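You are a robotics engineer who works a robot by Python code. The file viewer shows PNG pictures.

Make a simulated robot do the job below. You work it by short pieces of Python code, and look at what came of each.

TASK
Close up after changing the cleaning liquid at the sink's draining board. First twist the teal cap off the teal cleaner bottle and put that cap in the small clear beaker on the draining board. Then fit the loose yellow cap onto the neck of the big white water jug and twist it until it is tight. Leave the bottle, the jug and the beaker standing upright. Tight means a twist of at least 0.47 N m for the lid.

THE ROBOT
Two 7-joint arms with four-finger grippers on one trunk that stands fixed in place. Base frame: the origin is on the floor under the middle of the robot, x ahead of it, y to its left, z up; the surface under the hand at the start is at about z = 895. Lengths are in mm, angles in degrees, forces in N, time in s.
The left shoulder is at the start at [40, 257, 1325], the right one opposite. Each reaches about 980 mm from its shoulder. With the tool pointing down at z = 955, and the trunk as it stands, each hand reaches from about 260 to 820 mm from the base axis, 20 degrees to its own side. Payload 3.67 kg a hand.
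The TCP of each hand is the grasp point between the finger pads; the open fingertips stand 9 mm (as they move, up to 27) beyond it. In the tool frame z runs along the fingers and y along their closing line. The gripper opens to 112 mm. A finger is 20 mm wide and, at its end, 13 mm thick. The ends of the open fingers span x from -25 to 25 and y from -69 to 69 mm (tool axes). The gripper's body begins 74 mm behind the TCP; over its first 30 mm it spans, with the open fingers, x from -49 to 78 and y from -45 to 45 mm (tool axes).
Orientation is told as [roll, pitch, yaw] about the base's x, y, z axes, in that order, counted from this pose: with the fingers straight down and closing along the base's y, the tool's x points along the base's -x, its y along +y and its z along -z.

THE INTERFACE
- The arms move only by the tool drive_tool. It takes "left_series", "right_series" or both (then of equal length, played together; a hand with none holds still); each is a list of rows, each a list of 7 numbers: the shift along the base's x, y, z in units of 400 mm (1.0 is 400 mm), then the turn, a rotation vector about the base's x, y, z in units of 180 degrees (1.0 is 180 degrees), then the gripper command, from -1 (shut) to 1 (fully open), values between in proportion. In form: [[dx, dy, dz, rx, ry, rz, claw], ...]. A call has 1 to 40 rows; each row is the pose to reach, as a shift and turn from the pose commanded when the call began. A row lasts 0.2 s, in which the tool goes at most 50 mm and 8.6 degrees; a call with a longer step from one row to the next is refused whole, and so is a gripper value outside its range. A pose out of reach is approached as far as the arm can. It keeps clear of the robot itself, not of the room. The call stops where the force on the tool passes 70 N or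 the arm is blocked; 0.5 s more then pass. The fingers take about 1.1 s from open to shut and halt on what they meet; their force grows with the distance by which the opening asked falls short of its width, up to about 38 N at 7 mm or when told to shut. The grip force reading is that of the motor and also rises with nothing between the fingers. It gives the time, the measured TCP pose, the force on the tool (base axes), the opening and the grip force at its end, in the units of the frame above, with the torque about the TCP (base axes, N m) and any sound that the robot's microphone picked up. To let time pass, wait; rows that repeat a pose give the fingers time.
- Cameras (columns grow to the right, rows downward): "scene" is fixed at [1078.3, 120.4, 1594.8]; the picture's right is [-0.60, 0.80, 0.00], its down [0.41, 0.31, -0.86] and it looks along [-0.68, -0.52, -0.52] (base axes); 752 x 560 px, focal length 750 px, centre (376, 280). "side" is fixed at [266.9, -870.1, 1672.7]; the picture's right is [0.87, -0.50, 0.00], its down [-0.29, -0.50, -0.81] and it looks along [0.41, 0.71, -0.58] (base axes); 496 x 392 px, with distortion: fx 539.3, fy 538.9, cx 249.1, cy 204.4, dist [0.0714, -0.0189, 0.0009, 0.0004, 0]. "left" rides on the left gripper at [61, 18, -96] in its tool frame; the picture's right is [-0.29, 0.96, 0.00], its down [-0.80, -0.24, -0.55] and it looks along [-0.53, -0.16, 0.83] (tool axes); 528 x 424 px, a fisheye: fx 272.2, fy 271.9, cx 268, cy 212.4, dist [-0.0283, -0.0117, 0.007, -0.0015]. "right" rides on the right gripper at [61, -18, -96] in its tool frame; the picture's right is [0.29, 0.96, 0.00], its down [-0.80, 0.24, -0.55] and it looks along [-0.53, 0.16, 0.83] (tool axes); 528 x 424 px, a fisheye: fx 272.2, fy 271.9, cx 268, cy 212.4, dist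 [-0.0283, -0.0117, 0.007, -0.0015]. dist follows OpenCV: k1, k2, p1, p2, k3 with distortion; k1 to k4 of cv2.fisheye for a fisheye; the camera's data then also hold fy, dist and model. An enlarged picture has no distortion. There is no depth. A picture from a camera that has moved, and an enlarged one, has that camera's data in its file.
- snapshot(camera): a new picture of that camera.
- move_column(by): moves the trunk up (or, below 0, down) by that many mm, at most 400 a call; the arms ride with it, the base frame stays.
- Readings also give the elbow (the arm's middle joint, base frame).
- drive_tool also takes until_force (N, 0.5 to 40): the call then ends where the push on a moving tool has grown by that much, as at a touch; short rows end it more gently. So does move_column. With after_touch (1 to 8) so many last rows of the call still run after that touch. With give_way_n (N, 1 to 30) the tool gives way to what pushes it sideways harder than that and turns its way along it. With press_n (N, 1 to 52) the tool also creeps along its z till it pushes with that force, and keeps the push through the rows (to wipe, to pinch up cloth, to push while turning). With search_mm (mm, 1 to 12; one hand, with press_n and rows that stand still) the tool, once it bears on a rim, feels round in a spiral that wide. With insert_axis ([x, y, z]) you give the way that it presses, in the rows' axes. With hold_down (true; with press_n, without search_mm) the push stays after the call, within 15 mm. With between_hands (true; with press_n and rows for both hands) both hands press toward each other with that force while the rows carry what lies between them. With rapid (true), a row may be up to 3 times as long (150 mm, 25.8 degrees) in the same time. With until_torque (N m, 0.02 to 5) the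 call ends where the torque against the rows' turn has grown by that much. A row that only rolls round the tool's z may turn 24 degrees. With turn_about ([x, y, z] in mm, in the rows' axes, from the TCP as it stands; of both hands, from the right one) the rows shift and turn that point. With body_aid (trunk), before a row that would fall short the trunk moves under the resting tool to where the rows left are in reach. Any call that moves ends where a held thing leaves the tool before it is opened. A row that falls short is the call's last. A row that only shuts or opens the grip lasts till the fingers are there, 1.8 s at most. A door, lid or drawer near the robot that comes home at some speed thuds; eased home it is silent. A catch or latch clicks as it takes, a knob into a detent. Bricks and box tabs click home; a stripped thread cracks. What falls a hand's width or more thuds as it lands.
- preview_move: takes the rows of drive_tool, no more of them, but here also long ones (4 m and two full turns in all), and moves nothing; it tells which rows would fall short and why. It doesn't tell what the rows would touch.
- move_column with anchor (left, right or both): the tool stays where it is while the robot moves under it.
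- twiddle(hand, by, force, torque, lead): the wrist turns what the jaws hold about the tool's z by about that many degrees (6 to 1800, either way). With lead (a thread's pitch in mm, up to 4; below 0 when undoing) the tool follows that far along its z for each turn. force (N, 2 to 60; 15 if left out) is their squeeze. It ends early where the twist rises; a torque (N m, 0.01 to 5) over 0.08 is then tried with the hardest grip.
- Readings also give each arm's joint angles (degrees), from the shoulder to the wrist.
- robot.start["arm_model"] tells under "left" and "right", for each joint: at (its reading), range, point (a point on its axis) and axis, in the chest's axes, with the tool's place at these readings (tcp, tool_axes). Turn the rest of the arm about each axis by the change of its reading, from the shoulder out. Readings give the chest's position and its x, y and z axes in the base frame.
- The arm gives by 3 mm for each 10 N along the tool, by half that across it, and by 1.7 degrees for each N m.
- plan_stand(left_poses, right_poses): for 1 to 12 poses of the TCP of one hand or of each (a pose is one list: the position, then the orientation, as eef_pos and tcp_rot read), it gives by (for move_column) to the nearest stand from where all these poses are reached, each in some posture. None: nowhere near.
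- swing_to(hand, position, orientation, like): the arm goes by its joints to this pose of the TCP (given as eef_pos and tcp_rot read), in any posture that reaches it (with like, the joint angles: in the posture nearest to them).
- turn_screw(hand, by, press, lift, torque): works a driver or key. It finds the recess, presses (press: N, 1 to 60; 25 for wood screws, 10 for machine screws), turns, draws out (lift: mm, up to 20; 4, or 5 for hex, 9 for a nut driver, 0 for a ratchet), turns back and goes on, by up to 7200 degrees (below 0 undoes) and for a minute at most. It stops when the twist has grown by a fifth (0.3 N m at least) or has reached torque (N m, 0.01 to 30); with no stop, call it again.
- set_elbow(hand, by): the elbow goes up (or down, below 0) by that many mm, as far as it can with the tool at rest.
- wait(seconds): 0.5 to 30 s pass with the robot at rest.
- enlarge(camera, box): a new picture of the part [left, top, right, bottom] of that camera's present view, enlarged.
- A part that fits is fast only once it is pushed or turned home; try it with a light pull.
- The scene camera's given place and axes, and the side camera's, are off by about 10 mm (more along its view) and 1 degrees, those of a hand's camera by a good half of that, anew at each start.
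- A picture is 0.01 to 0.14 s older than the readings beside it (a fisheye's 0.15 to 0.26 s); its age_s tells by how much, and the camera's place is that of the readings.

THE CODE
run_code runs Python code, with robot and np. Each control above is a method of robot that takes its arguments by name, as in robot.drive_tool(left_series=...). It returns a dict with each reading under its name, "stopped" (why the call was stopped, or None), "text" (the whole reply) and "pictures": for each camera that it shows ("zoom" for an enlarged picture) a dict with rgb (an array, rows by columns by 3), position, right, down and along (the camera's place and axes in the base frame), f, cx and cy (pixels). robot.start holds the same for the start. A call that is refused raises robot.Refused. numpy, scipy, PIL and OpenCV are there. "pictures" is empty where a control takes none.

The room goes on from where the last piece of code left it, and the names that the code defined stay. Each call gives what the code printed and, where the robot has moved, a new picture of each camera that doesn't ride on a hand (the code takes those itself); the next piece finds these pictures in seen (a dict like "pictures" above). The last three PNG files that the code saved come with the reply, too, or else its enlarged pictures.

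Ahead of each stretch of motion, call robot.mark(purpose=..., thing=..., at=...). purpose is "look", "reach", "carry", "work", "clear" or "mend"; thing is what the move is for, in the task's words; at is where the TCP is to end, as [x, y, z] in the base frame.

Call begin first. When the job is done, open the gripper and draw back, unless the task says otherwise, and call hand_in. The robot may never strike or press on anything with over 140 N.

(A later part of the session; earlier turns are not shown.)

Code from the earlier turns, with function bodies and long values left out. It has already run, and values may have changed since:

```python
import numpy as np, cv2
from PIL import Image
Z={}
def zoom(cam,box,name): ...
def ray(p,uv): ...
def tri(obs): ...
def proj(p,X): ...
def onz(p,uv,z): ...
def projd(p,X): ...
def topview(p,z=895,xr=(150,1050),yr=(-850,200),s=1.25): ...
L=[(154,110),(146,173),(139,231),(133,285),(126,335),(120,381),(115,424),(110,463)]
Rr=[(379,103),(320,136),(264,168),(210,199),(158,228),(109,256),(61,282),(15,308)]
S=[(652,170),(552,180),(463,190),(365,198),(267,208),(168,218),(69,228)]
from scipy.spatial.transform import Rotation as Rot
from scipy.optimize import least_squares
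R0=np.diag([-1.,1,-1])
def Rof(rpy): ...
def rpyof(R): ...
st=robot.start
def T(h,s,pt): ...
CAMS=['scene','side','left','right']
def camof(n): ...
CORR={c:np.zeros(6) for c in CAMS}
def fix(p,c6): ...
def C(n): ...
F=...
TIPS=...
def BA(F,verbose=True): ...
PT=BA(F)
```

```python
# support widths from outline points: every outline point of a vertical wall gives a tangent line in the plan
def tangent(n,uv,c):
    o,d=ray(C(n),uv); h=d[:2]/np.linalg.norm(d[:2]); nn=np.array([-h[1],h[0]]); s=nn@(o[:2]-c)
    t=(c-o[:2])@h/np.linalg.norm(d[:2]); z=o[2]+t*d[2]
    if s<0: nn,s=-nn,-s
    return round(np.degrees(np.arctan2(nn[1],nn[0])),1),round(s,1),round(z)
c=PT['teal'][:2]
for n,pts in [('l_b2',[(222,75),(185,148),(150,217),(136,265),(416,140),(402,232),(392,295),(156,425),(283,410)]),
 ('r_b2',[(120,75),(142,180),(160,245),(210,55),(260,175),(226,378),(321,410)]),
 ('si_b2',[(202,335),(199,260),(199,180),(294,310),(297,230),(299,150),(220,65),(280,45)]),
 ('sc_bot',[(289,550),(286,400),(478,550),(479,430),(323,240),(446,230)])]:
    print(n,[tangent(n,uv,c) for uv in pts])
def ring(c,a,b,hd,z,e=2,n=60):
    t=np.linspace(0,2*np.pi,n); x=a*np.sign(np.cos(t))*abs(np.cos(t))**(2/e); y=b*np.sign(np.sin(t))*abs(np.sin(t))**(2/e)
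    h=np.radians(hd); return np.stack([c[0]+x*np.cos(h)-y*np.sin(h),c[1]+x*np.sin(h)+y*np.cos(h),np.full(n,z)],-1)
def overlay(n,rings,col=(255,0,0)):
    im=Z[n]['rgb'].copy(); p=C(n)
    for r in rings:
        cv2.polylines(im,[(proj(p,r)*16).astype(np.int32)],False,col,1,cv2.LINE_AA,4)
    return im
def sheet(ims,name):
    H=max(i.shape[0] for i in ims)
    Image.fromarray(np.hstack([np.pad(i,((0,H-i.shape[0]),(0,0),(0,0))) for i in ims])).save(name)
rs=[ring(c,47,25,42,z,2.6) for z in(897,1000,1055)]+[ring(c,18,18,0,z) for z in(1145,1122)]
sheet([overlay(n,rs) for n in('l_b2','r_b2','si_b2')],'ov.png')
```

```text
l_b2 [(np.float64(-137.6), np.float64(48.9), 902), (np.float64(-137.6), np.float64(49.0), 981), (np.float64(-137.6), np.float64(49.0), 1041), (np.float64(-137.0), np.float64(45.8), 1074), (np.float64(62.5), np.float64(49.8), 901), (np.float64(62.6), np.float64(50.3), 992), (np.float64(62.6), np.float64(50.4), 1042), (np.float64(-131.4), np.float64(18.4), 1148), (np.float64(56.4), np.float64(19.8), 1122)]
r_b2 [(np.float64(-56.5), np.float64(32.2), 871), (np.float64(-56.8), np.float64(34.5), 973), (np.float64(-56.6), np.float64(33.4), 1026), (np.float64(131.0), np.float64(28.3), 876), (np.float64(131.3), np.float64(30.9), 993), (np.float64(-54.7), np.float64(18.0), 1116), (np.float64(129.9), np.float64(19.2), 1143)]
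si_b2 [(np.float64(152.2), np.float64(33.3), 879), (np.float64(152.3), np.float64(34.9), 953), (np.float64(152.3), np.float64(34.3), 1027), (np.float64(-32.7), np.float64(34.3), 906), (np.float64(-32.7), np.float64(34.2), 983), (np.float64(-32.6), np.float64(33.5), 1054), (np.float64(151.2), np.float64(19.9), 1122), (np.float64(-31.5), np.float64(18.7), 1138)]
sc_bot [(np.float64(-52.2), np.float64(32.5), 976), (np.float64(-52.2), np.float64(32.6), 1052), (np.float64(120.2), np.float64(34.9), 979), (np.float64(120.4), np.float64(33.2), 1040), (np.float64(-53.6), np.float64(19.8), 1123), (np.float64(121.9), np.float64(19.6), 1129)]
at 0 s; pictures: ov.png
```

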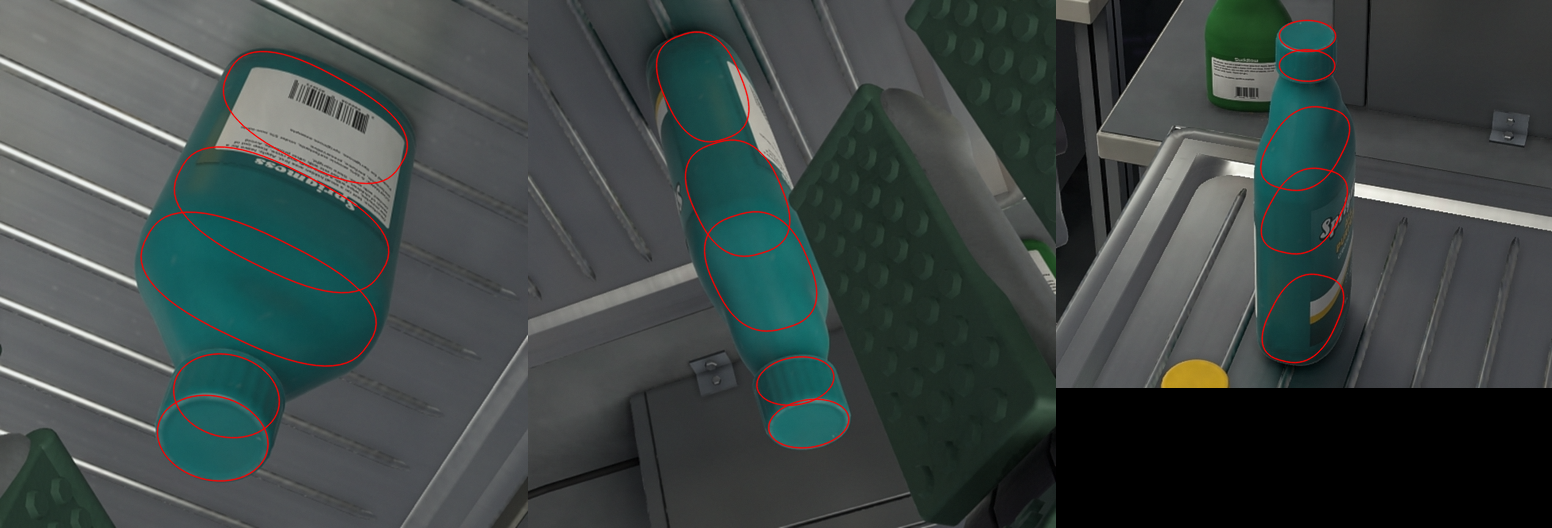

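```python
from scipy.spatial.transform import Slerp
AM=robot.start['arm_model']
cur=dict(robot.start)
def upd(r,show=True):
    for k,v in r.items():
        if k not in('pictures',): cur[k]=v
    if show: print(r['text'])
    return r
def fk(h,q,chest=None):
    m=AM[h]; Rm=np.eye(3); t=np.zeros(3); pts=[]
    for i in range(7):
        p=np.array(m['point'][i]); a=np.array(m['axis'][i]); a=a/np.linalg.norm(a)
        pts.append(Rm@p+t)
        Ri=Rot.from_rotvec(a*np.radians(q[i]-m['at'][i])).as_matrix()
        t=Rm@(p-Ri@p)+t; Rm=Rm@Ri
    A=np.array(cur['chest axes']).T; c0=np.array(cur['chest position'] if chest is None else chest)
    return c0+A@(Rm@np.array(m['tcp'])+t), A@Rm@np.array(m['tool_axes']).T, [c0+A@p for p in pts]
def ik(h,P,Rg,q0,chest=None):
    lo,hi=np.array(AM[h]['range']).T; q0=np.clip(q0,lo+.1,hi-.1)
    def f(q):
        p,Rm,_=fk(h,q,chest); return np.concatenate([p-P,300*Rot.from_matrix(Rm@Rg.T).as_rotvec(),0.01*(q-q0)])
    o=least_squares(f,q0,bounds=(lo,hi)); return o.x,np.linalg.norm(o.fun[:6])
def claw(w): return float(np.clip(w/56.-1,-1,1))
CMD={h:(np.array(cur[h+'_eef_pos'],float),Rof([0,0,0])) for h in('left','right')}
def ease(n,a=0.25):
    t=(np.arange(n)+.5)/n; v=np.minimum(1,np.minimum(t,1-t)/a); s=np.cumsum(v); return s/s[-1]
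def bez(ctrl,s):
    ctrl=np.array(ctrl,float); u=np.linspace(0,1,400)[:,None,None]; P=np.repeat(ctrl[None],400,0)
    while P.shape[1]>1: P=P[:,:-1]*(1-u)+P[:,1:]*u
    P=P[:,0]; l=np.concatenate([[0],np.cumsum(np.linalg.norm(np.diff(P,axis=0),axis=1))])+np.arange(400)*1e-9
    return np.stack([np.interp(s*l[-1],l,P[:,i]) for i in range(3)],-1)
def path(h,P,Rg,n,w0,w1,via=(),start=None,rend=1.0):
    p0,r0=start if start is not None else (np.array(cur[h+'_eef_pos'],float),Rof(cur[h+'_tcp_rot']))
    s=ease(n); pts=bez([p0,*via,P],s); rv=Rot.from_matrix(Rg@r0.T).as_rotvec() if Rg is not None else np.zeros(3)
    return [[*map(float,(p-p0)/400),*map(float,rv*min(1,si/rend)/np.pi),claw(w0+(w1-w0)*si)] for p,si in zip(pts,s)]
def steps(rows):
    a=np.vstack([np.zeros(7),rows]); 
    return np.linalg.norm(np.diff(a[:,:3],axis=0),axis=1).max()*400, max(np.degrees((Rot.from_rotvec(a[i+1,3:6]*np.pi)*Rot.from_rotvec(a[i,3:6]*np.pi).inv()).magnitude()) for i in range(len(rows)))
def sim(h,rows):
    p0,r0=np.array(cur[h+'_eef_pos'],float),Rof(cur[h+'_tcp_rot']); q=np.array(cur[h+'_joint angles'],float)
    for r in rows:
        q,e=ik(h,p0+400*np.array(r[:3]),Rot.from_rotvec(np.array(r[3:6])*np.pi).as_matrix()@r0,q)
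    print(h,q.round(0),round(e,1),'elbow',fk(h,q)[2][3].round(0)); return q
BOT=PT['teal'].copy()
ap=np.array([np.cos(np.radians(-44)),np.sin(np.radians(-44)),0])
RL=Rof([0,-65,-44]); print(RL.round(2))
PLg=np.array([*BOT[:2],1005])+6*ap
PLpre=PLg-95*RL[:,2]
rl=path('left',PLpre,RL,22,112,112,via=[PLpre-60*RL[:,2]+[0,0,40]])
rr=path('right',BOT+[0,0,75],Rof([0,0,-125]),22,112,70,via=[BOT+[-30,-30,190]])
print(steps(rl),steps(rr)); sim('left',rl); sim('right',rr)
print(robot.preview_move(left_series=rl,right_series=rr)['text'])
```

```text
[[-0.3   0.69  0.65]
 [ 0.29  0.72 -0.63]
 [-0.91  0.   -0.42]]
(np.float64(22.118469695329125), np.float64(4.66084223563588)) (np.float64(27.04942103108705), np.float64(7.548902474652835))
left [  58.   27.  -80.  101. -164.   37. -129.] 0.0 elbow [ 319.  388. 1155.]
right [-66. 147.  70.  77. 111. -86. 165.] 17.4 elbow [ 328. -422. 1440.]
right hand would fall short: row 19, 20, 21, 22 (row 19: joint 1, 2 at its end (1 is at the shoulder); short by 18.0 mm and 5.0 degrees; another posture of the arm reaches the last pose; with body_aid the robot looks for a place from which the rows are in reach)
at 0 s; pictures: scene, side
```

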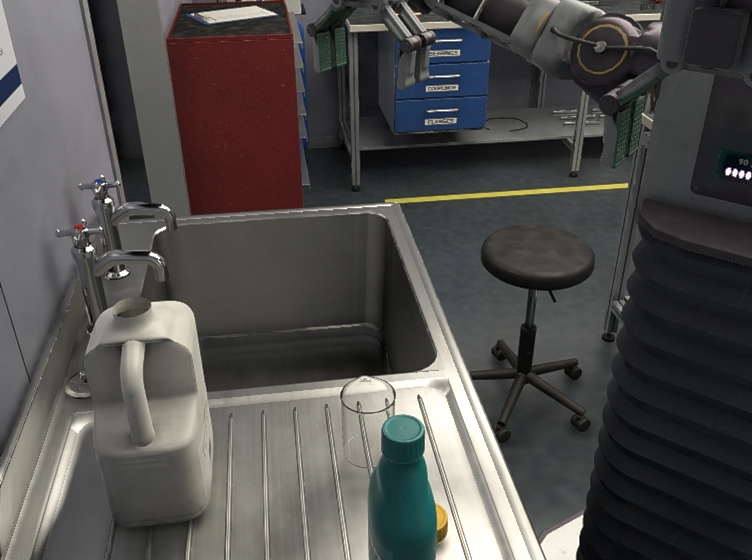

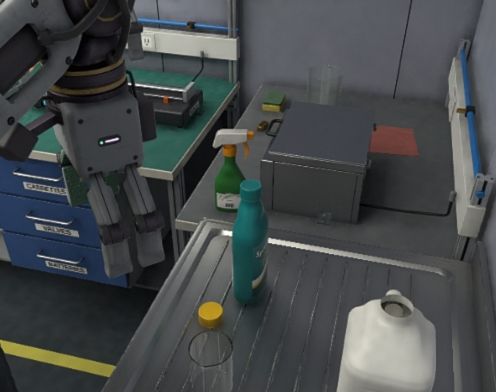

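```python
NECK=PT['neck'].copy(); YEL=PT['yel'].copy(); BEAK=PT['beak'].copy()
for seed in ([100,35,-90,75,100,-90,160],[90,30,-80,70,90,-90,160],[105,25,-110,70,110,-90,160]):
    q,e=ik('right',BOT+[0,0,75],Rof([0,0,-125]),np.array(seed,float)); print(q.round(0),round(e,2),fk('right',q)[2][3].round(0))
qA,e=ik('right',BOT+[0,0,75],Rof([0,0,-125]),np.array([100,35,-90,75,100,-90,160.]))
q0=np.array(cur['right_joint angles'])
for s in np.linspace(0,1,11):
    p,Rm,pts=fk('right',q0+(qA-q0)*s); print(p.round(0),rpyof(Rm).round(0),pts[3].round(0))
q=qA.copy()
for nm,P,yaw in [('cap',BOT+[0,0,10],-125),('cap',BOT+[0,0,10],0),('cap',BOT+[0,0,10],100),('cap',BOT+[0,0,10],190),('beak',BEAK+[0,0,30],170),('yel',YEL+[0,0,12],170),('neck',NECK+[0,0,60],160),('neck',NECK+[0,0,20],160)]:
    q,e=ik('right',P,Rof([0,0,yaw]),q); print(nm,yaw,q.round(0),round(e,1),fk('right',q)[2][3].round(0))
print(robot.preview_move(left_series=rl)['text'])
```

```text
[102.  31. -93.  71.  99. -97. 165.] 0.0 [ 350. -410. 1390.]
[  95.   31.  -82.   71.   91. -102.  166.] 0.0 [ 356. -409. 1358.]
[ 111.   30. -108.   71.  110.  -90.  164.] 0.0 [ 341. -403. 1432.]
[ 357. -441. 1357.] [-0. -0.  0.] [  26. -598. 1414.]
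[ 386. -453. 1332.] [  8.   1. -16.] [  44. -606. 1372.]
[ 420. -451. 1305.] [ 14.   7. -29.] [  72. -608. 1335.]
[ 457. -436. 1277.] [ 16.  14. -42.] [ 107. -602. 1307.]
[ 496. -407. 1253.] [ 14.  21. -53.] [ 148. -590. 1288.]
[ 534. -368. 1234.] [  7.  25. -66.] [ 191. -572. 1280.]
[ 568. -322. 1219.] [ -0.  25. -78.] [ 234. -548. 1284.]
[ 597. -276. 1210.] [ -6.  21. -91.] [ 274. -519. 1298.]
[ 624. -234. 1206.] [  -9.   14. -102.] [ 307. -486. 1322.]
[ 648. -200. 1208.] [  -7.    6. -113.] [ 333. -449. 1353.]
[ 672. -178. 1220.] [   0.    0. -125.] [ 350. -410. 1390.]
cap -125 [ 98.  32. -95.  74.  97. -91. 166.] 0.0 [ 351. -417. 1364.]
cap 0 [ 96.  32. -92.  74.  95. -92.  41.] 0.0 [ 352. -417. 1357.]
cap 100 [ 95.  32. -91.  74.  94. -93. -59.] 0.0 [ 352. -417. 1353.]
cap 190 [  95.   32.  -90.   74.   93.  -94. -149.] 0.0 [ 352. -417. 1350.]
beak 170 [  86.   71.  -97.  111.   85.  -80. -130.] 0.0 [ 182. -579. 1309.]
yel 170 [  78.   46.  -99.   94.   80.  -74. -119.] 0.0 [ 300. -487. 1265.]
neck 160 [  99.   47.  -90.   46.   90.  -99. -161.] 0.0 [ 299. -492. 1366.]
neck 160 [  96.   48.  -90.   49.   90.  -96. -160.] 0.0 [ 295. -498. 1351.]
every row is in reach
at 0 s; pictures: scene, side
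```

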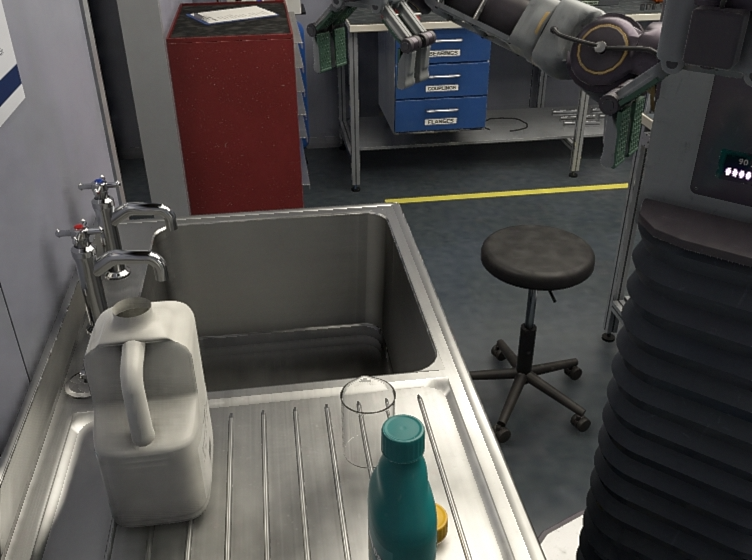

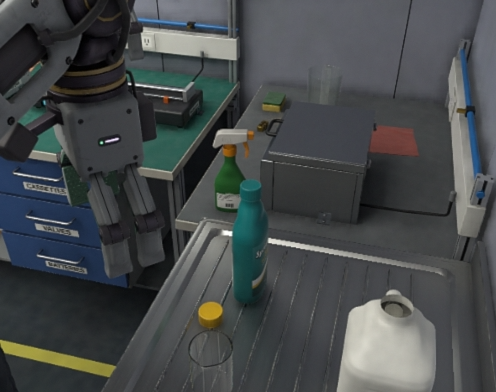

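```python
rl=path('left',PLpre,RL,15,112,112,via=[PLpre-60*RL[:,2]+[0,0,40]])
ext=[list(rl[-1]) for _ in range(3)]
for i,e in enumerate(ext): e[:3]=list(np.array(e[:3])+RL[:,2]*95*(i+1)/3/400)
pv=robot.preview_move(left_series=rl+ext)['text']; print(pv,steps(rl))
if 'every row' in pv:
    robot.mark(purpose='reach',thing='teal cleaner bottle',at=PLg.round(0).tolist())
    upd(robot.drive_tool(left_series=rl))
    s1=dict(cur)
    p=robot.snapshot(camera='left')['pictures']['left']; Image.fromarray(p['rgb']).save('l1.png')
    zoom('left',[90,20,440,370],'l_pre')
```

```text
every row is in reach (np.float64(32.48160717639328), np.float64(6.844593492891844))
time_s: 4.5
left_eef_pos: [613.4, -119.9, 1046.6]
left_tcp_rot: [-0.2, -64.8, -43.7]
left_wrist_force: [-0.5, 0.0, -0.8]
left_torque: [-0.03, 0.04, -0.01]
left_width: 112.1
left_gripper_force: 0.1
left_joint angles: [57.6, 28.0, -79.9, 103.2, -164.2, 37.7, -128.5]
left_elbow: [319.1, 391.2, 1153.6]
right_eef_pos: [363.0, -444.3, 1354.2]
right_tcp_rot: [0.1, 0.1, -0.1]
right_wrist_force: [0.0, -0.1, -0.1]
right_torque: [0.02, 0.01, -0.02]
right_width: 112.0
right_gripper_force: 0.1
right_joint angles: [29.1, 103.4, 3.3, 117.5, 117.4, -112.2, 29.8]
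right_elbow: [27.7, -597.5, 1416.3]
left joints allow a turn about the tool's z of: [40.0, -160.0]
trunk travel left (down, up): [-445.0, 69.0]
chest position: [3.9, -2.2, 1323.3]
chest axes: [[1.0, 0.0, -0.0036], [0.0, 1.0, 0.0017], [0.0036, -0.0017, 1.0]]
l_pre (528, 528, 3) {'position': array([ 545.6,  -27.9, 1035.4]), 'right': array([0.7516, 0.6063, 0.26  ]), 'down': array([-0.2822, -0.0608,  0.9574]), 'along': array([ 0.5963, -0.793 ,  0.1254]), 'f': 258.0, 'cx': 271.0, 'cy': 303.1, 'age_s': 0.229}
at 4 s; pictures: scene, side, l1.png, l_pre.png
```

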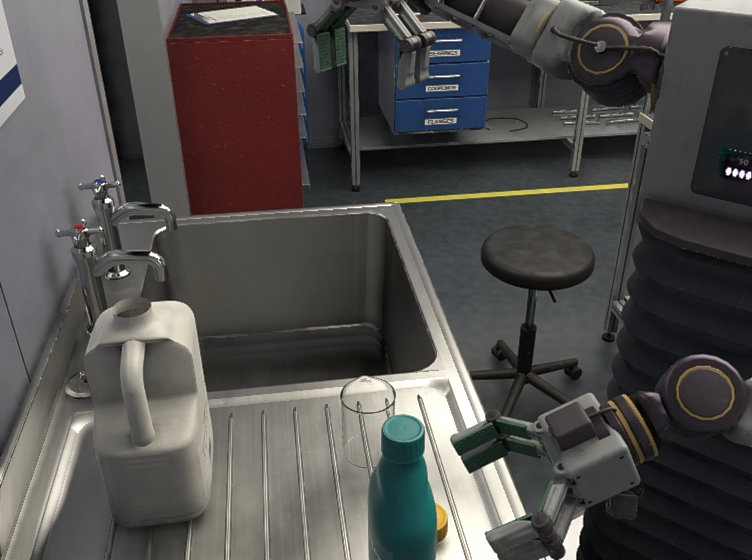

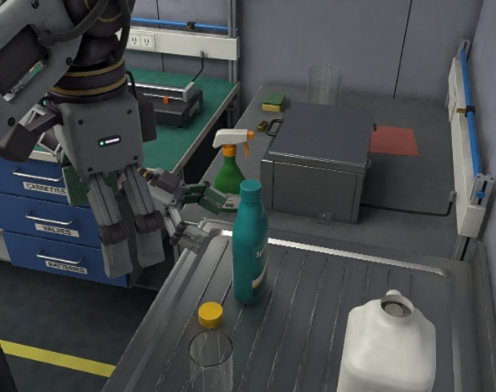

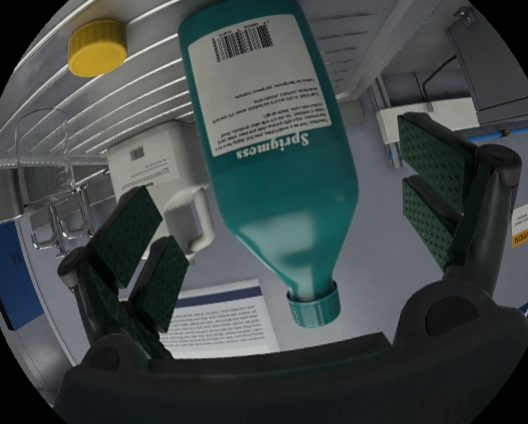

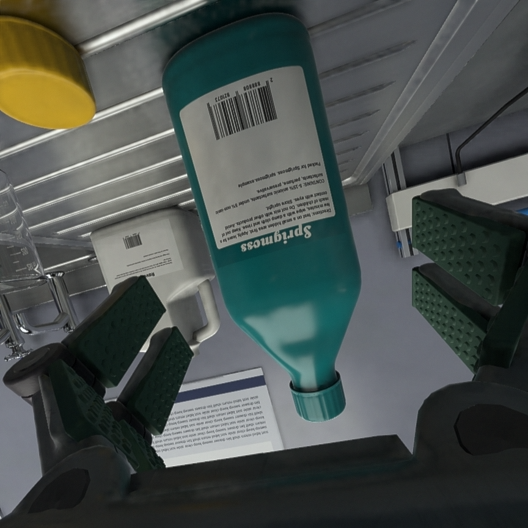

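```python
print([tangent('l_pre',uv,c) for uv in [(164,80),(193,190),(219,285),(309,35),(338,165),(360,268),(291,390),(345,405)]])
rs=[ring(c,49.5,31,46,z,2.6) for z in(897,1000,1055)]+[ring(c,19.5,19.5,0,z) for z in(1145,1121)]+[ring(YEL,23,23,0,z) for z in (913,893)]
zoom('left',[90,105,240,275],'l_jug')
zoom('left',[50,5,150,95],'l_yel')
sheet([overlay('l_pre',rs),Z['l_jug']['rgb'],overlay('l_yel',rs[-2:])],'ov.png')
```

```text
[(np.float64(-152.3), np.float64(46.7), 902), (np.float64(-152.8), np.float64(48.4), 971), (np.float64(-153.1), np.float64(49.5), 1036), (np.float64(57.1), np.float64(49.5), 906), (np.float64(57.2), np.float64(49.8), 982), (np.float64(57.1), np.float64(49.4), 1049), (np.float64(-144.0), np.float64(19.6), 1128), (np.float64(47.4), np.float64(17.8), 1149)]
l_jug (528, 528, 3) {'position': array([ 545.6,  -27.9, 1035.4]), 'right': array([0.7516, 0.6063, 0.26  ]), 'down': array([-0.2822, -0.0608,  0.9574]), 'along': array([ 0.5963, -0.793 ,  0.1254]), 'f': 665.6, 'cx': 579.7, 'cy': 339.8, 'age_s': 0.229}
l_yel (528, 528, 3) {'position': array([ 545.6,  -27.9, 1035.4]), 'right': array([0.7516, 0.6063, 0.26  ]), 'down': array([-0.2822, -0.0608,  0.9574]), 'along': array([ 0.5963, -0.793 ,  0.1254]), 'f': 321.6, 'cx': 689.6, 'cy': 689.6, 'age_s': 0.229}
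at 4 s; pictures: l_jug.png, l_yel.png, ov.png
```

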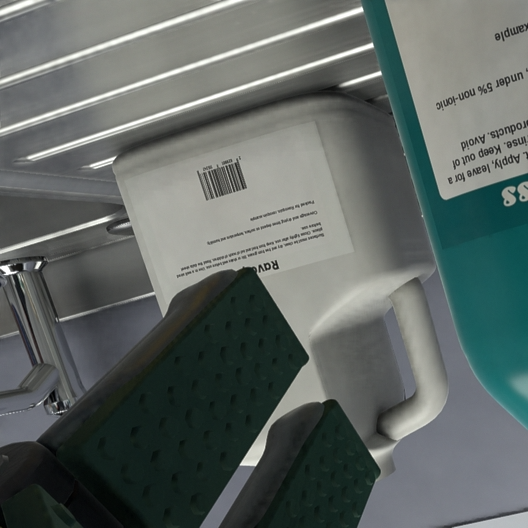

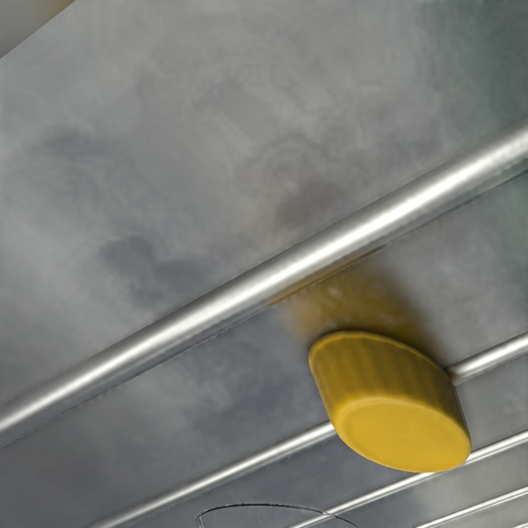

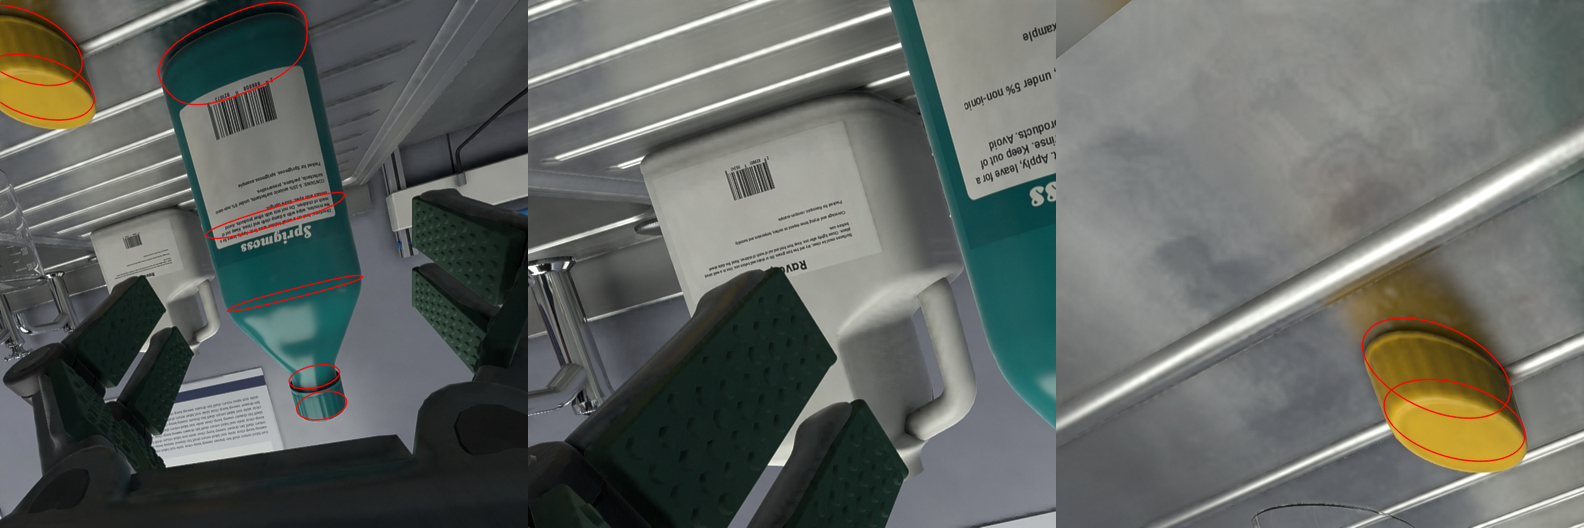

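```python
rows=path('left',PLg,RL,7,112,112)
rows+= [rows[-1][:6]+[claw(104)],rows[-1][:6]+[claw(86)]]
upd(robot.drive_tool(left_series=rows))
zoom('scene',[330,380,530,560],'sc_h1')
zoom('side',[180,172,320,312],'si_h1')
sheet([overlay('sc_h1',rs[3:5]),overlay('si_h1',rs[:5])],'ov.png')
```

```text
time_s: 7.2
left_eef_pos: [677.5, -181.7, 1005.3]
left_tcp_rot: [-0.3, -65.0, -43.9]
left_wrist_force: [0.2, -0.8, -0.2]
left_mean force: [0.21, -0.64, -0.03]
left_torque: [0.01, -0.02, -0.01]
left_width: 97.9
left_gripper_force: 37.9
left_joint angles: [59.1, 14.1, -81.9, 80.9, -163.3, 28.8, -130.6]
left_elbow: [342.6, 310.1, 1152.5]
right_eef_pos: [363.0, -444.4, 1354.2]
right_tcp_rot: [0.1, 0.1, -0.1]
right_wrist_force: [0.9, 0.4, -1.3]
right_mean force: [-0.25, 0.26, 0.17]
right_torque: [0.01, 0.0, 0.0]
right_width: 112.0
right_gripper_force: 0.1
right_joint angles: [29.0, 103.5, 3.4, 117.6, 117.5, -112.2, 29.9]
right_elbow: [28.7, -599.1, 1410.8]
left joints allow a turn about the tool's z of: [40.0, -130.0]
trunk travel left (down, up): [-445.0, 69.0]
chest position: [4.2, -2.8, 1323.3]
chest axes: [[1.0, -0.0001, -0.0038], [0.0001, 1.0, 0.0022], [0.0038, -0.0022, 1.0]]
sc_h1 (560, 752, 3) {'position': array([1078.3,  120.4, 1594.8]), 'right': array([-0.603 ,  0.7977,  0.    ]), 'down': array([ 0.4115,  0.3111, -0.8567]), 'along': array([-0.6834, -0.5166, -0.5158]), 'f': 2334.9, 'cx': 208.0, 'cy': -311.1, 'age_s': 0.06}
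si_h1 (388, 496, 3) {'position': array([ 266.9, -870.1, 1672.7]), 'right': array([ 0.8671, -0.4982,  0.    ]), 'down': array([-0.2896, -0.5041, -0.8136]), 'along': array([ 0.4053,  0.7055, -0.5814]), 'f': 1496.3, 'cx': 245.4, 'cy': 90.0, 'age_s': 0.051}
at 7 s; pictures: scene, side, sc_h1.png, si_h1.png, ov.png
```

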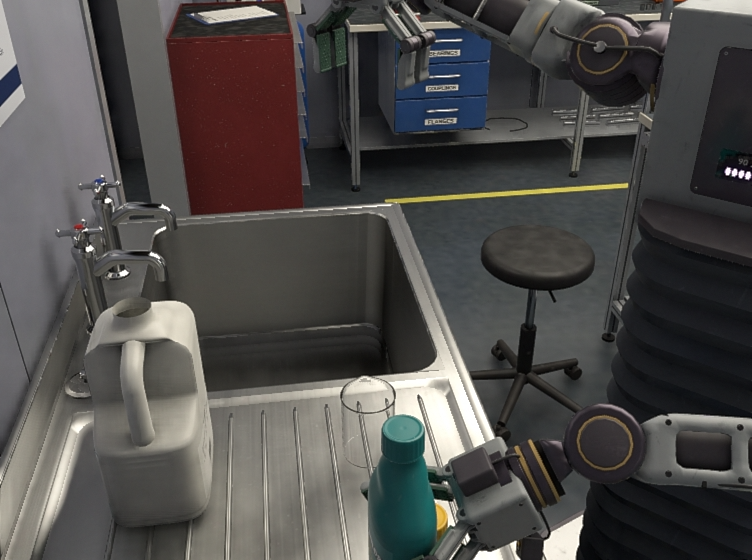

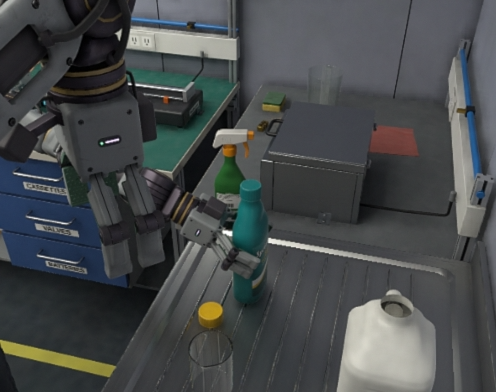

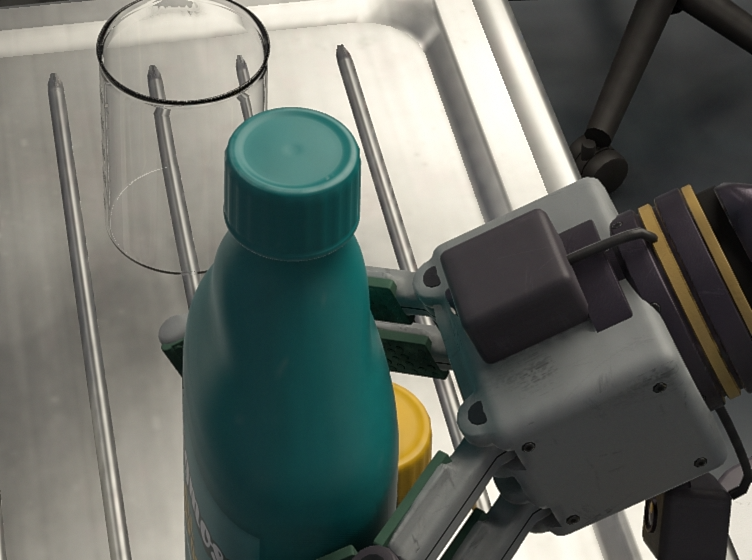

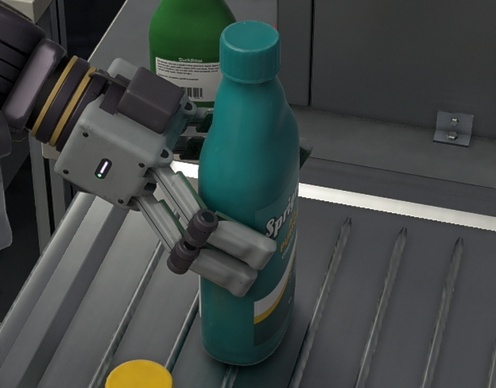

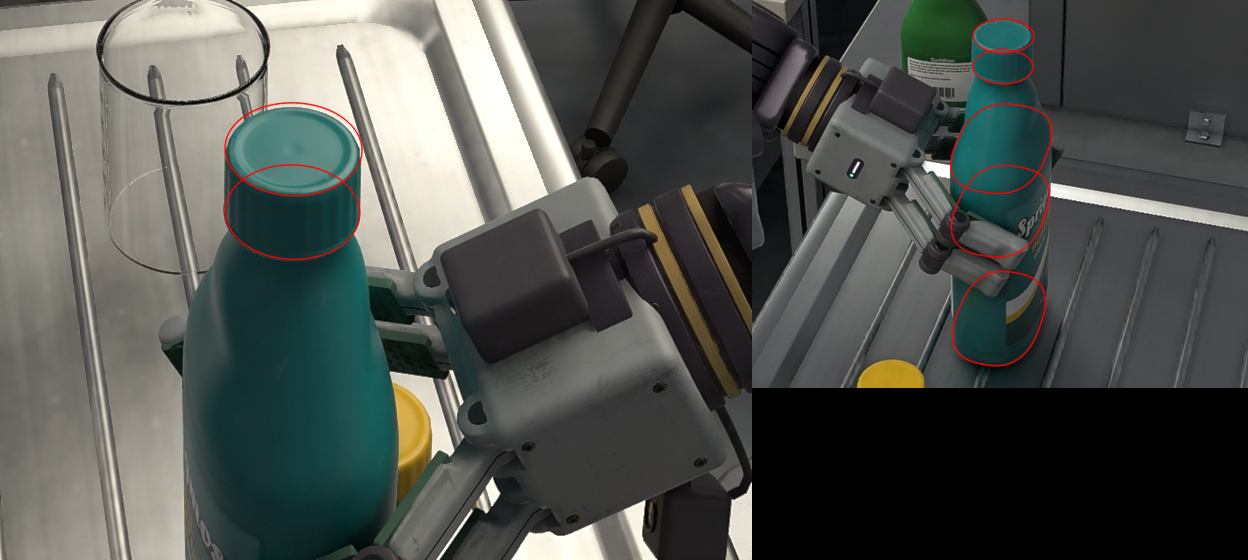

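```python
robot.mark(purpose='reach',thing='teal cap',at=[672,-178,1155])
qA,e=ik('right',BOT+[0,0,75],Rof([0,0,-120]),np.array([98,31,-88,71,95,-99,160.])); print(qA.round(0))
upd(robot.swing_to(hand='right',position=(BOT+[0,0,75]).tolist(),orientation=[0,0,-120],like=qA.tolist()))
s2=dict(cur)
p=robot.snapshot(camera='right')['pictures']['right']; Image.fromarray(p['rgb']).save('r1.png')
u=projd(fix(p,CORR['right']),BOT).round().astype(int)
zoom('right',[int(u[0]-55),int(u[1]-55),int(u[0]+55),int(u[1]+55)],'r_cap')
sheet([overlay('r_cap',rs[3:5])],'ov.png')
```

```text
[ 99.  31. -88.  71.  95. -99. 161.]
time_s: 13.0
left_eef_pos: [678.8, -183.0, 1004.4]
left_tcp_rot: [-0.3, -65.0, -43.9]
left_wrist_force: [2.9, -0.2, -0.4]
left_torque: [-0.05, -0.09, 0.01]
left_width: 97.9
left_gripper_force: 37.7
left_joint angles: [59.5, 14.2, -82.1, 81.4, -163.4, 29.3, -130.1]
left_elbow: [344.0, 312.4, 1146.7]
right_eef_pos: [671.2, -178.1, 1219.7]
right_tcp_rot: [0.0, -0.1, -120.1]
right_wrist_force: [-0.3, 0.1, -0.3]
right_torque: [0.0, -0.02, 0.03]
right_width: 112.0
right_gripper_force: 0.0
right_joint angles: [97.4, 32.0, -84.0, 73.5, 93.0, -101.1, 162.1]
right_elbow: [351.5, -417.0, 1366.2]
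trunk travel left (down, up): [-445.0, 69.0]
chest position: [7.3, -1.5, 1320.9]
chest axes: [[1.0, 0.0001, -0.0057], [-0.0001, 1.0, 0.0008], [0.0057, -0.0008, 1.0]]
r_cap (528, 528, 3) {'position': array([ 686.4, -116.8, 1316.9]), 'right': array([ 0.9732, -0.23  , -0.0017]), 'down': array([-0.1903, -0.8093,  0.5556]), 'along': array([-0.1291, -0.5404, -0.8315]), 'f': 1171.4, 'cx': 258.9, 'cy': 585.4, 'age_s': 0.202}
at 13 s; pictures: scene, side, r1.png, r_cap.png, ov.png
```

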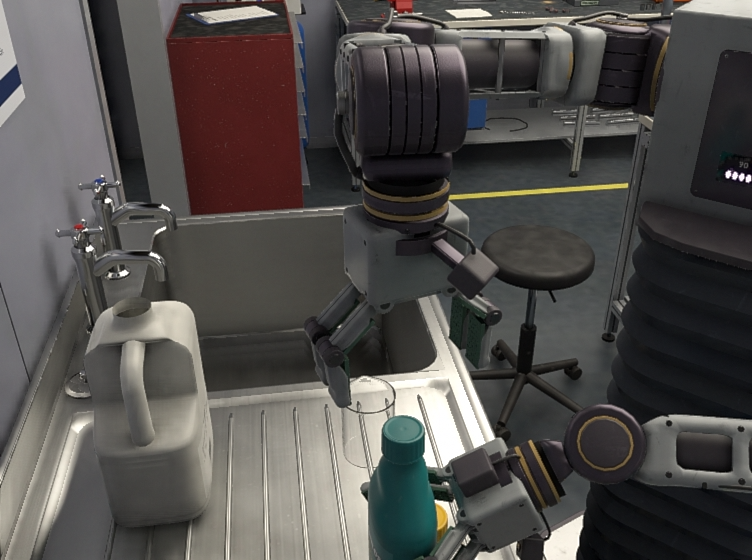

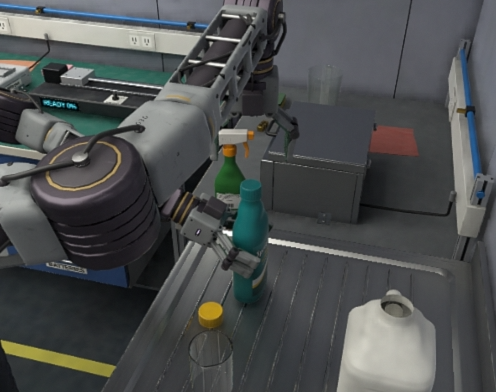

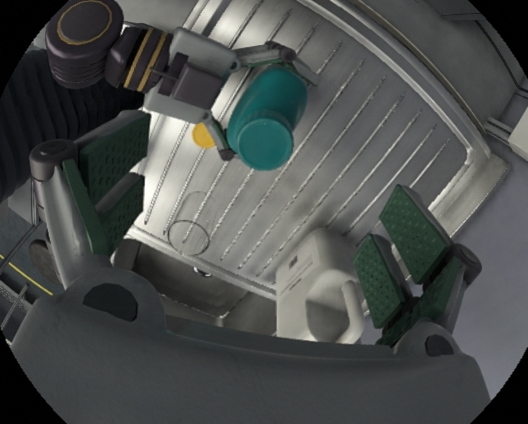

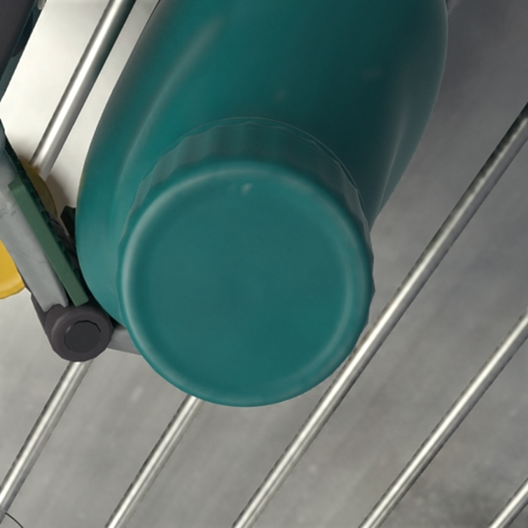

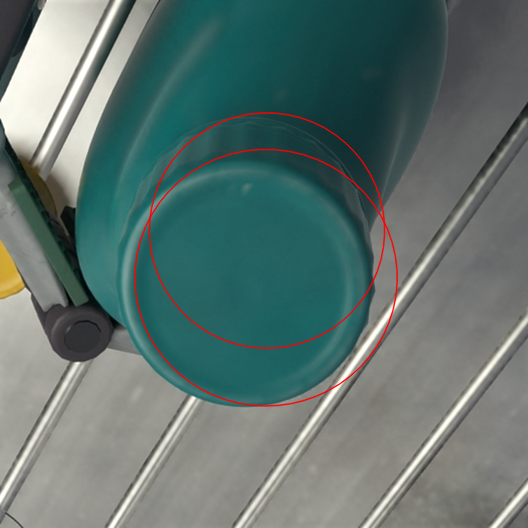

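```python
zoom('scene',[295,290,515,480],'sc_h2')
zoom('right',[130,150,290,300],'r_r2')
zoom('right',[320,20,470,170],'r_f3')
```

```text
sc_h2 (560, 752, 3) {'position': array([1078.3,  120.4, 1594.8]), 'right': array([-0.603 ,  0.7977,  0.    ]), 'down': array([ 0.4115,  0.3111, -0.8567]), 'along': array([-0.6834, -0.5166, -0.5158]), 'f': 2212.0, 'cx': 290.5, 'cy': -29.5, 'age_s': 0.062}
r_r2 (528, 528, 3) {'position': array([ 686.4, -116.8, 1316.9]), 'right': array([ 0.9732, -0.23  , -0.0017]), 'down': array([-0.1903, -0.8093,  0.5556]), 'along': array([-0.1291, -0.5404, -0.8315]), 'f': 786.1, 'cx': 461.4, 'cy': 219.3, 'age_s': 0.202}
r_f3 (528, 528, 3) {'position': array([ 686.4, -116.8, 1316.9]), 'right': array([ 0.9732, -0.23  , -0.0017]), 'down': array([-0.1903, -0.8093,  0.5556]), 'along': array([-0.1291, -0.5404, -0.8315]), 'f': 471.5, 'cx': -92.2, 'cy': 597.0, 'age_s': 0.202}
at 13 s; pictures: sc_h2.png, r_r2.png, r_f3.png
```

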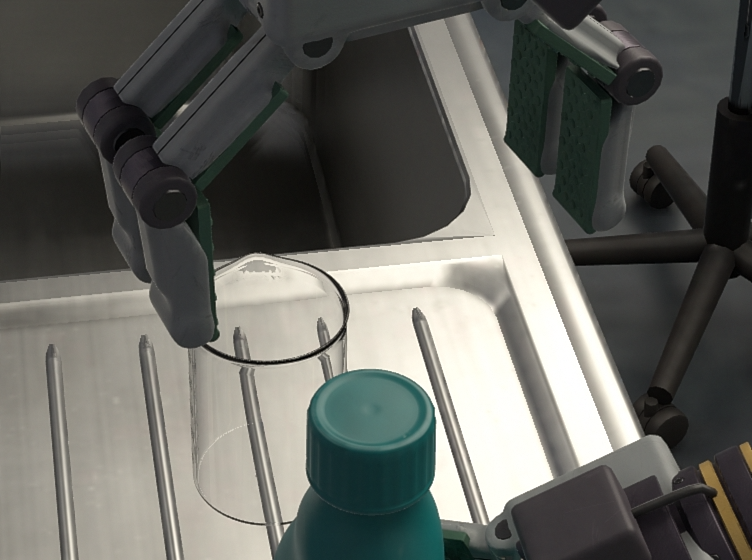

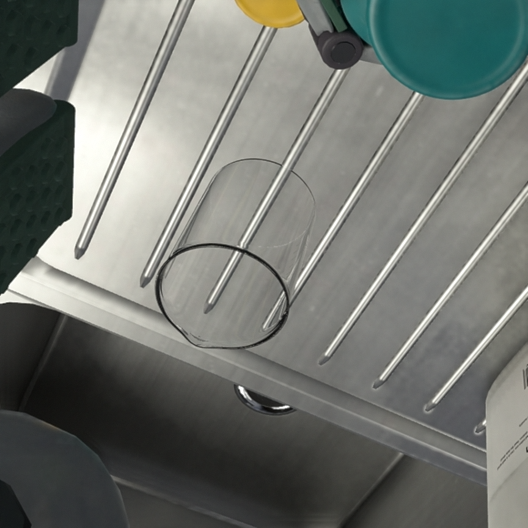

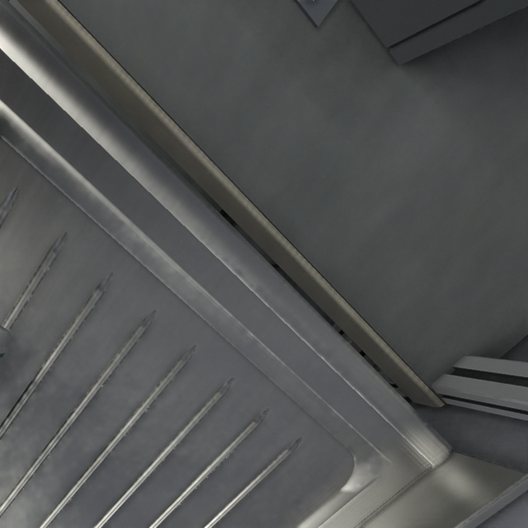

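```python
zoom('side',[200,110,320,215],'si_h2')
for n in('sc_h2','si_h2'):
  for y in(-56.5,56.5): print(n,y,[proj(C(n),T('right',s2,(x,y,9))).round(0).tolist() for x in(-25,-5,5,25)], proj(C(n),BOT).round(1))
for k in PT: print(k,proj(C('r_r2'),PT[k]).round(0),proj(C('r_f3'),PT[k]).round(0))
```

```text
si_h2 (388, 496, 3) {'position': array([ 266.9, -870.1, 1672.7]), 'right': array([ 0.8671, -0.4982,  0.    ]), 'down': array([-0.2896, -0.5041, -0.8136]), 'along': array([ 0.4053,  0.7055, -0.5814]), 'f': 1993.9, 'cx': 207.8, 'cy': 348.5, 'age_s': 0.053}
sc_h2 -56.5 [[508.0, 136.0], [540.0, 171.0], [556.0, 190.0], [591.0, 228.0]] [371.1 405.5]
sc_h2 56.5 [[159.0, 228.0], [184.0, 268.0], [197.0, 289.0], [224.0, 332.0]] [371.1 405.5]
si_h2 -56.5 [[90.0, 184.0], [92.0, 161.0], [93.0, 151.0], [96.0, 129.0]] [215.4 275.7]
si_h2 56.5 [[340.0, 187.0], [338.0, 165.0], [337.0, 154.0], [336.0, 133.0]] [215.4 275.7]
teal [466.  18.] [-90. 476.]
yel [283. -24.] [-199.  451.]
beak [232. 291.] [-230.  640.]
neck [688. 751.] [ 44. 916.]
f5 [ 813. -327.] [119. 269.]
f6 [ 883. -263.] [160. 308.]
f4 [ 733. -394.] [ 71. 229.]
f7 [ 950. -206.] [201. 342.]
f8 [1009. -150.] [236. 376.]
r1 [ 85. 251.] [-318.  616.]
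r2 [150. 279.] [-279.  633.]
r3 [211. 306.] [-242.  649.]
r4 [271. 332.] [-207.  665.]
r5 [327. 358.] [-173.  680.]
r6 [382. 382.] [-140.  695.]
r7 [434. 405.] [-109.  708.]
r8 [482. 427.] [-80. 721.]
at 13 s; pictures: si_h2.png
```

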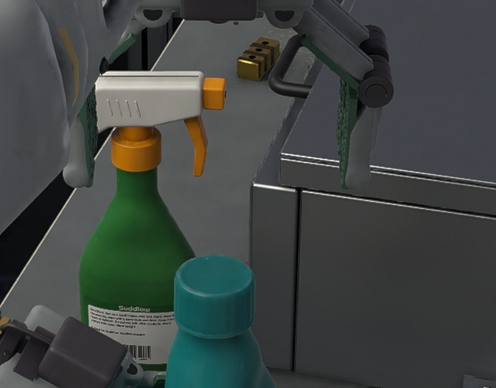

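```python
for k,uv in zip(['r1','r2','r5','r6','r7','r8'],[(77,259),(143,287),(321,364),(375,388),(426,412),(476,434)]): F[k].append(('r_r2',uv))
F['beak'].append(('r_r2',(223,295)))
for k,uv in zip(['f4','f5','f6','f7','f8'],[(66,232),(113,272),(156,309),(196,344),(234,377)]): F[k].append(('r_f3',uv))
F['teal2']=[('sc_h2',(371.5,408)),('si_h2',(215,277)),('r_cap',(244,284))]
F['yel'].append(('l_yel',(404,436)))
TIPS+=[('sc_h2','right',s2,-1,[(505,140),(537,177),(553,194),(589,233)]),('sc_h2','right',s2,1,[None,None,None,(219,338)]),('si_h2','right',s2,1,[(342,188),None,None,None])]
PT=BA(F)
```

```text
rms 0.8126181788725354 max 2.457508781309949 g [-0.12  0.04  0.28 -0.39]
scene [-16.45   2.97   4.22   0.8    0.19   0.52]
side [ 1.25 -1.72  5.82  0.03  0.01 -0.53]
left [-4.74  0.98  6.93  0.34 -0.44 -0.42]
right [ 1.22  2.65  4.3   0.49 -0.43 -0.2 ]
teal [ 670.  -177.9 1145.9] [0.4 0.4 0.6] [0.5, 0.4, 0.5, 0.4]
yel [ 564.3 -213.2  916.7] [0.4 0.4 0.5] [1.1, 0.2, 1.2, 0.1]
beak [ 499.9 -348.1  989.2] [0.3 0.3 0.7] [0.4, 0.7, 0.5, 0.4, 1.0]
neck [ 689.6 -526.9 1151.1] [0.5 0.5 0.7] [0.2, 0.3, 0.1]
f5 [ 831.2 -146.2  893.6] [0.8 0.5 1.4] [0.9, 1.0, 0.5, 0.3]
f6 [ 862.4 -177.6  893.8] [0.9 0.6 1.4] [0.9, 0.5, 0.5, 0.7]
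f4 [ 798.9 -114.4  892.7] [0.8 0.6 1.6] [1.1, 0.7, 0.4]
f7 [ 894.3 -209.2  893.1] [0.9 0.6 1.4] [0.5, 0.4, 1.1, 0.6]
f8 [ 925.2 -240.8  894. ] [1.1 0.6 1.5] [1.1, 0.4, 1.3]
r1 [ 364.1 -360.1  896.2] [0.5 0.5 0.8] [0.8, 0.4, 0.4, 0.7]
r2 [ 395.8 -391.9  895.8] [0.4 0.4 0.9] [0.5, 0.1, 0.6]
r3 [ 427.4 -422.9  896.2] [0.4 0.5 1. ] [0.0, 0.0]
r4 [ 459.4 -454.1  897. ] [0.4 0.5 0.9] [0.3, 0.1, 0.3]
r5 [ 491.1 -486.   897.4] [0.4 0.4 0.9] [0.3, 0.4, 0.2, 0.1]
r6 [ 522.7 -517.4  897.9] [0.4 0.5 0.9] [0.5, 0.8, 0.7, 0.2]
r7 [ 554.  -548.8  898.2] [0.4 0.6 1. ] [0.6, 0.8, 1.0, 1.1]
r8 [ 584.9 -579.5  899.5] [0.4 0.6 1. ] [0.4, 0.3, 0.5]
teal2 [ 669.6 -177.4 1145.1] [0.4 0.4 0.7] [0.2, 0.4, 0.5]
at 13 s; pictures: none, as the robot has not moved
```

```python
BOT=PT['teal2'].copy(); NECK=PT['neck'].copy(); YEL=PT['yel'].copy(); BEAK=PT['beak'].copy()
rows=path('right',[BOT[0],BOT[1],1155],Rof([0,0,-120]),6,112,56)
rows+=[rows[-1][:6]+[claw(25)]]
upd(robot.drive_tool(right_series=rows))
s3=dict(cur)
zoom('scene',[335,380,475,490],'sc_g')
zoom('side',[205,150,295,230],'si_g')
zoom('right',[170,110,370,310],'r_g')
```

```text
time_s: 15.3
left_eef_pos: [678.4, -183.1, 1004.4]
left_tcp_rot: [-0.3, -64.9, -44.0]
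left_wrist_force: [1.3, 1.5, -0.7]
left_torque: [0.03, 0.01, 0.01]
left_width: 97.9
left_gripper_force: 38.1
left_joint angles: [59.4, 14.2, -82.2, 81.3, -163.5, 29.2, -130.1]
left_elbow: [340.8, 314.1, 1149.8]
right_eef_pos: [671.0, -177.1, 1155.3]
right_tcp_rot: [-0.2, 0.0, -120.0]
right_wrist_force: [1.0, -0.4, -0.1]
right_torque: [0.01, 0.0, 0.0]
right_width: 38.0
right_gripper_force: 37.5
right_joint angles: [92.8, 33.5, -86.3, 76.2, 91.0, -95.5, 162.9]
right_elbow: [348.0, -421.8, 1343.3]
right joints allow a turn about the tool's z of: [10.0, -330.0]
trunk travel left (down, up): [-445.0, 69.0]
chest position: [8.3, -1.4, 1322.8]
chest axes: [[1.0, 0.0, -0.0058], [0.0, 1.0, 0.0009], [0.0058, -0.0009, 1.0]]
sc_g (560, 752, 3) {'position': array([1078.3,  120.4, 1594.8]), 'right': array([-0.603 ,  0.7977,  0.    ]), 'down': array([ 0.4115,  0.3111, -0.8567]), 'along': array([-0.6834, -0.5166, -0.5158]), 'f': 3820.8, 'cx': 228.4, 'cy': -509.1, 'age_s': 0.095}
si_g (388, 496, 3) {'position': array([ 266.9, -870.1, 1672.7]), 'right': array([ 0.8671, -0.4982,  0.    ]), 'down': array([-0.2896, -0.5041, -0.8136]), 'along': array([ 0.4053,  0.7055, -0.5814]), 'f': 2615.4, 'cx': 243.6, 'cy': 263.6, 'age_s': 0.086}
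r_g (528, 528, 3) {'position': array([ 685.8, -114.6, 1253.1]), 'right': array([ 0.9731, -0.2304, -0.0044]), 'down': array([-0.1897, -0.812 ,  0.5519]), 'along': array([-0.1307, -0.5362, -0.8339]), 'f': 643.9, 'cx': 257.9, 'cy': 270.8, 'age_s': 0.202}
at 15 s; pictures: scene, side, sc_g.png, si_g.png, r_g.png
```

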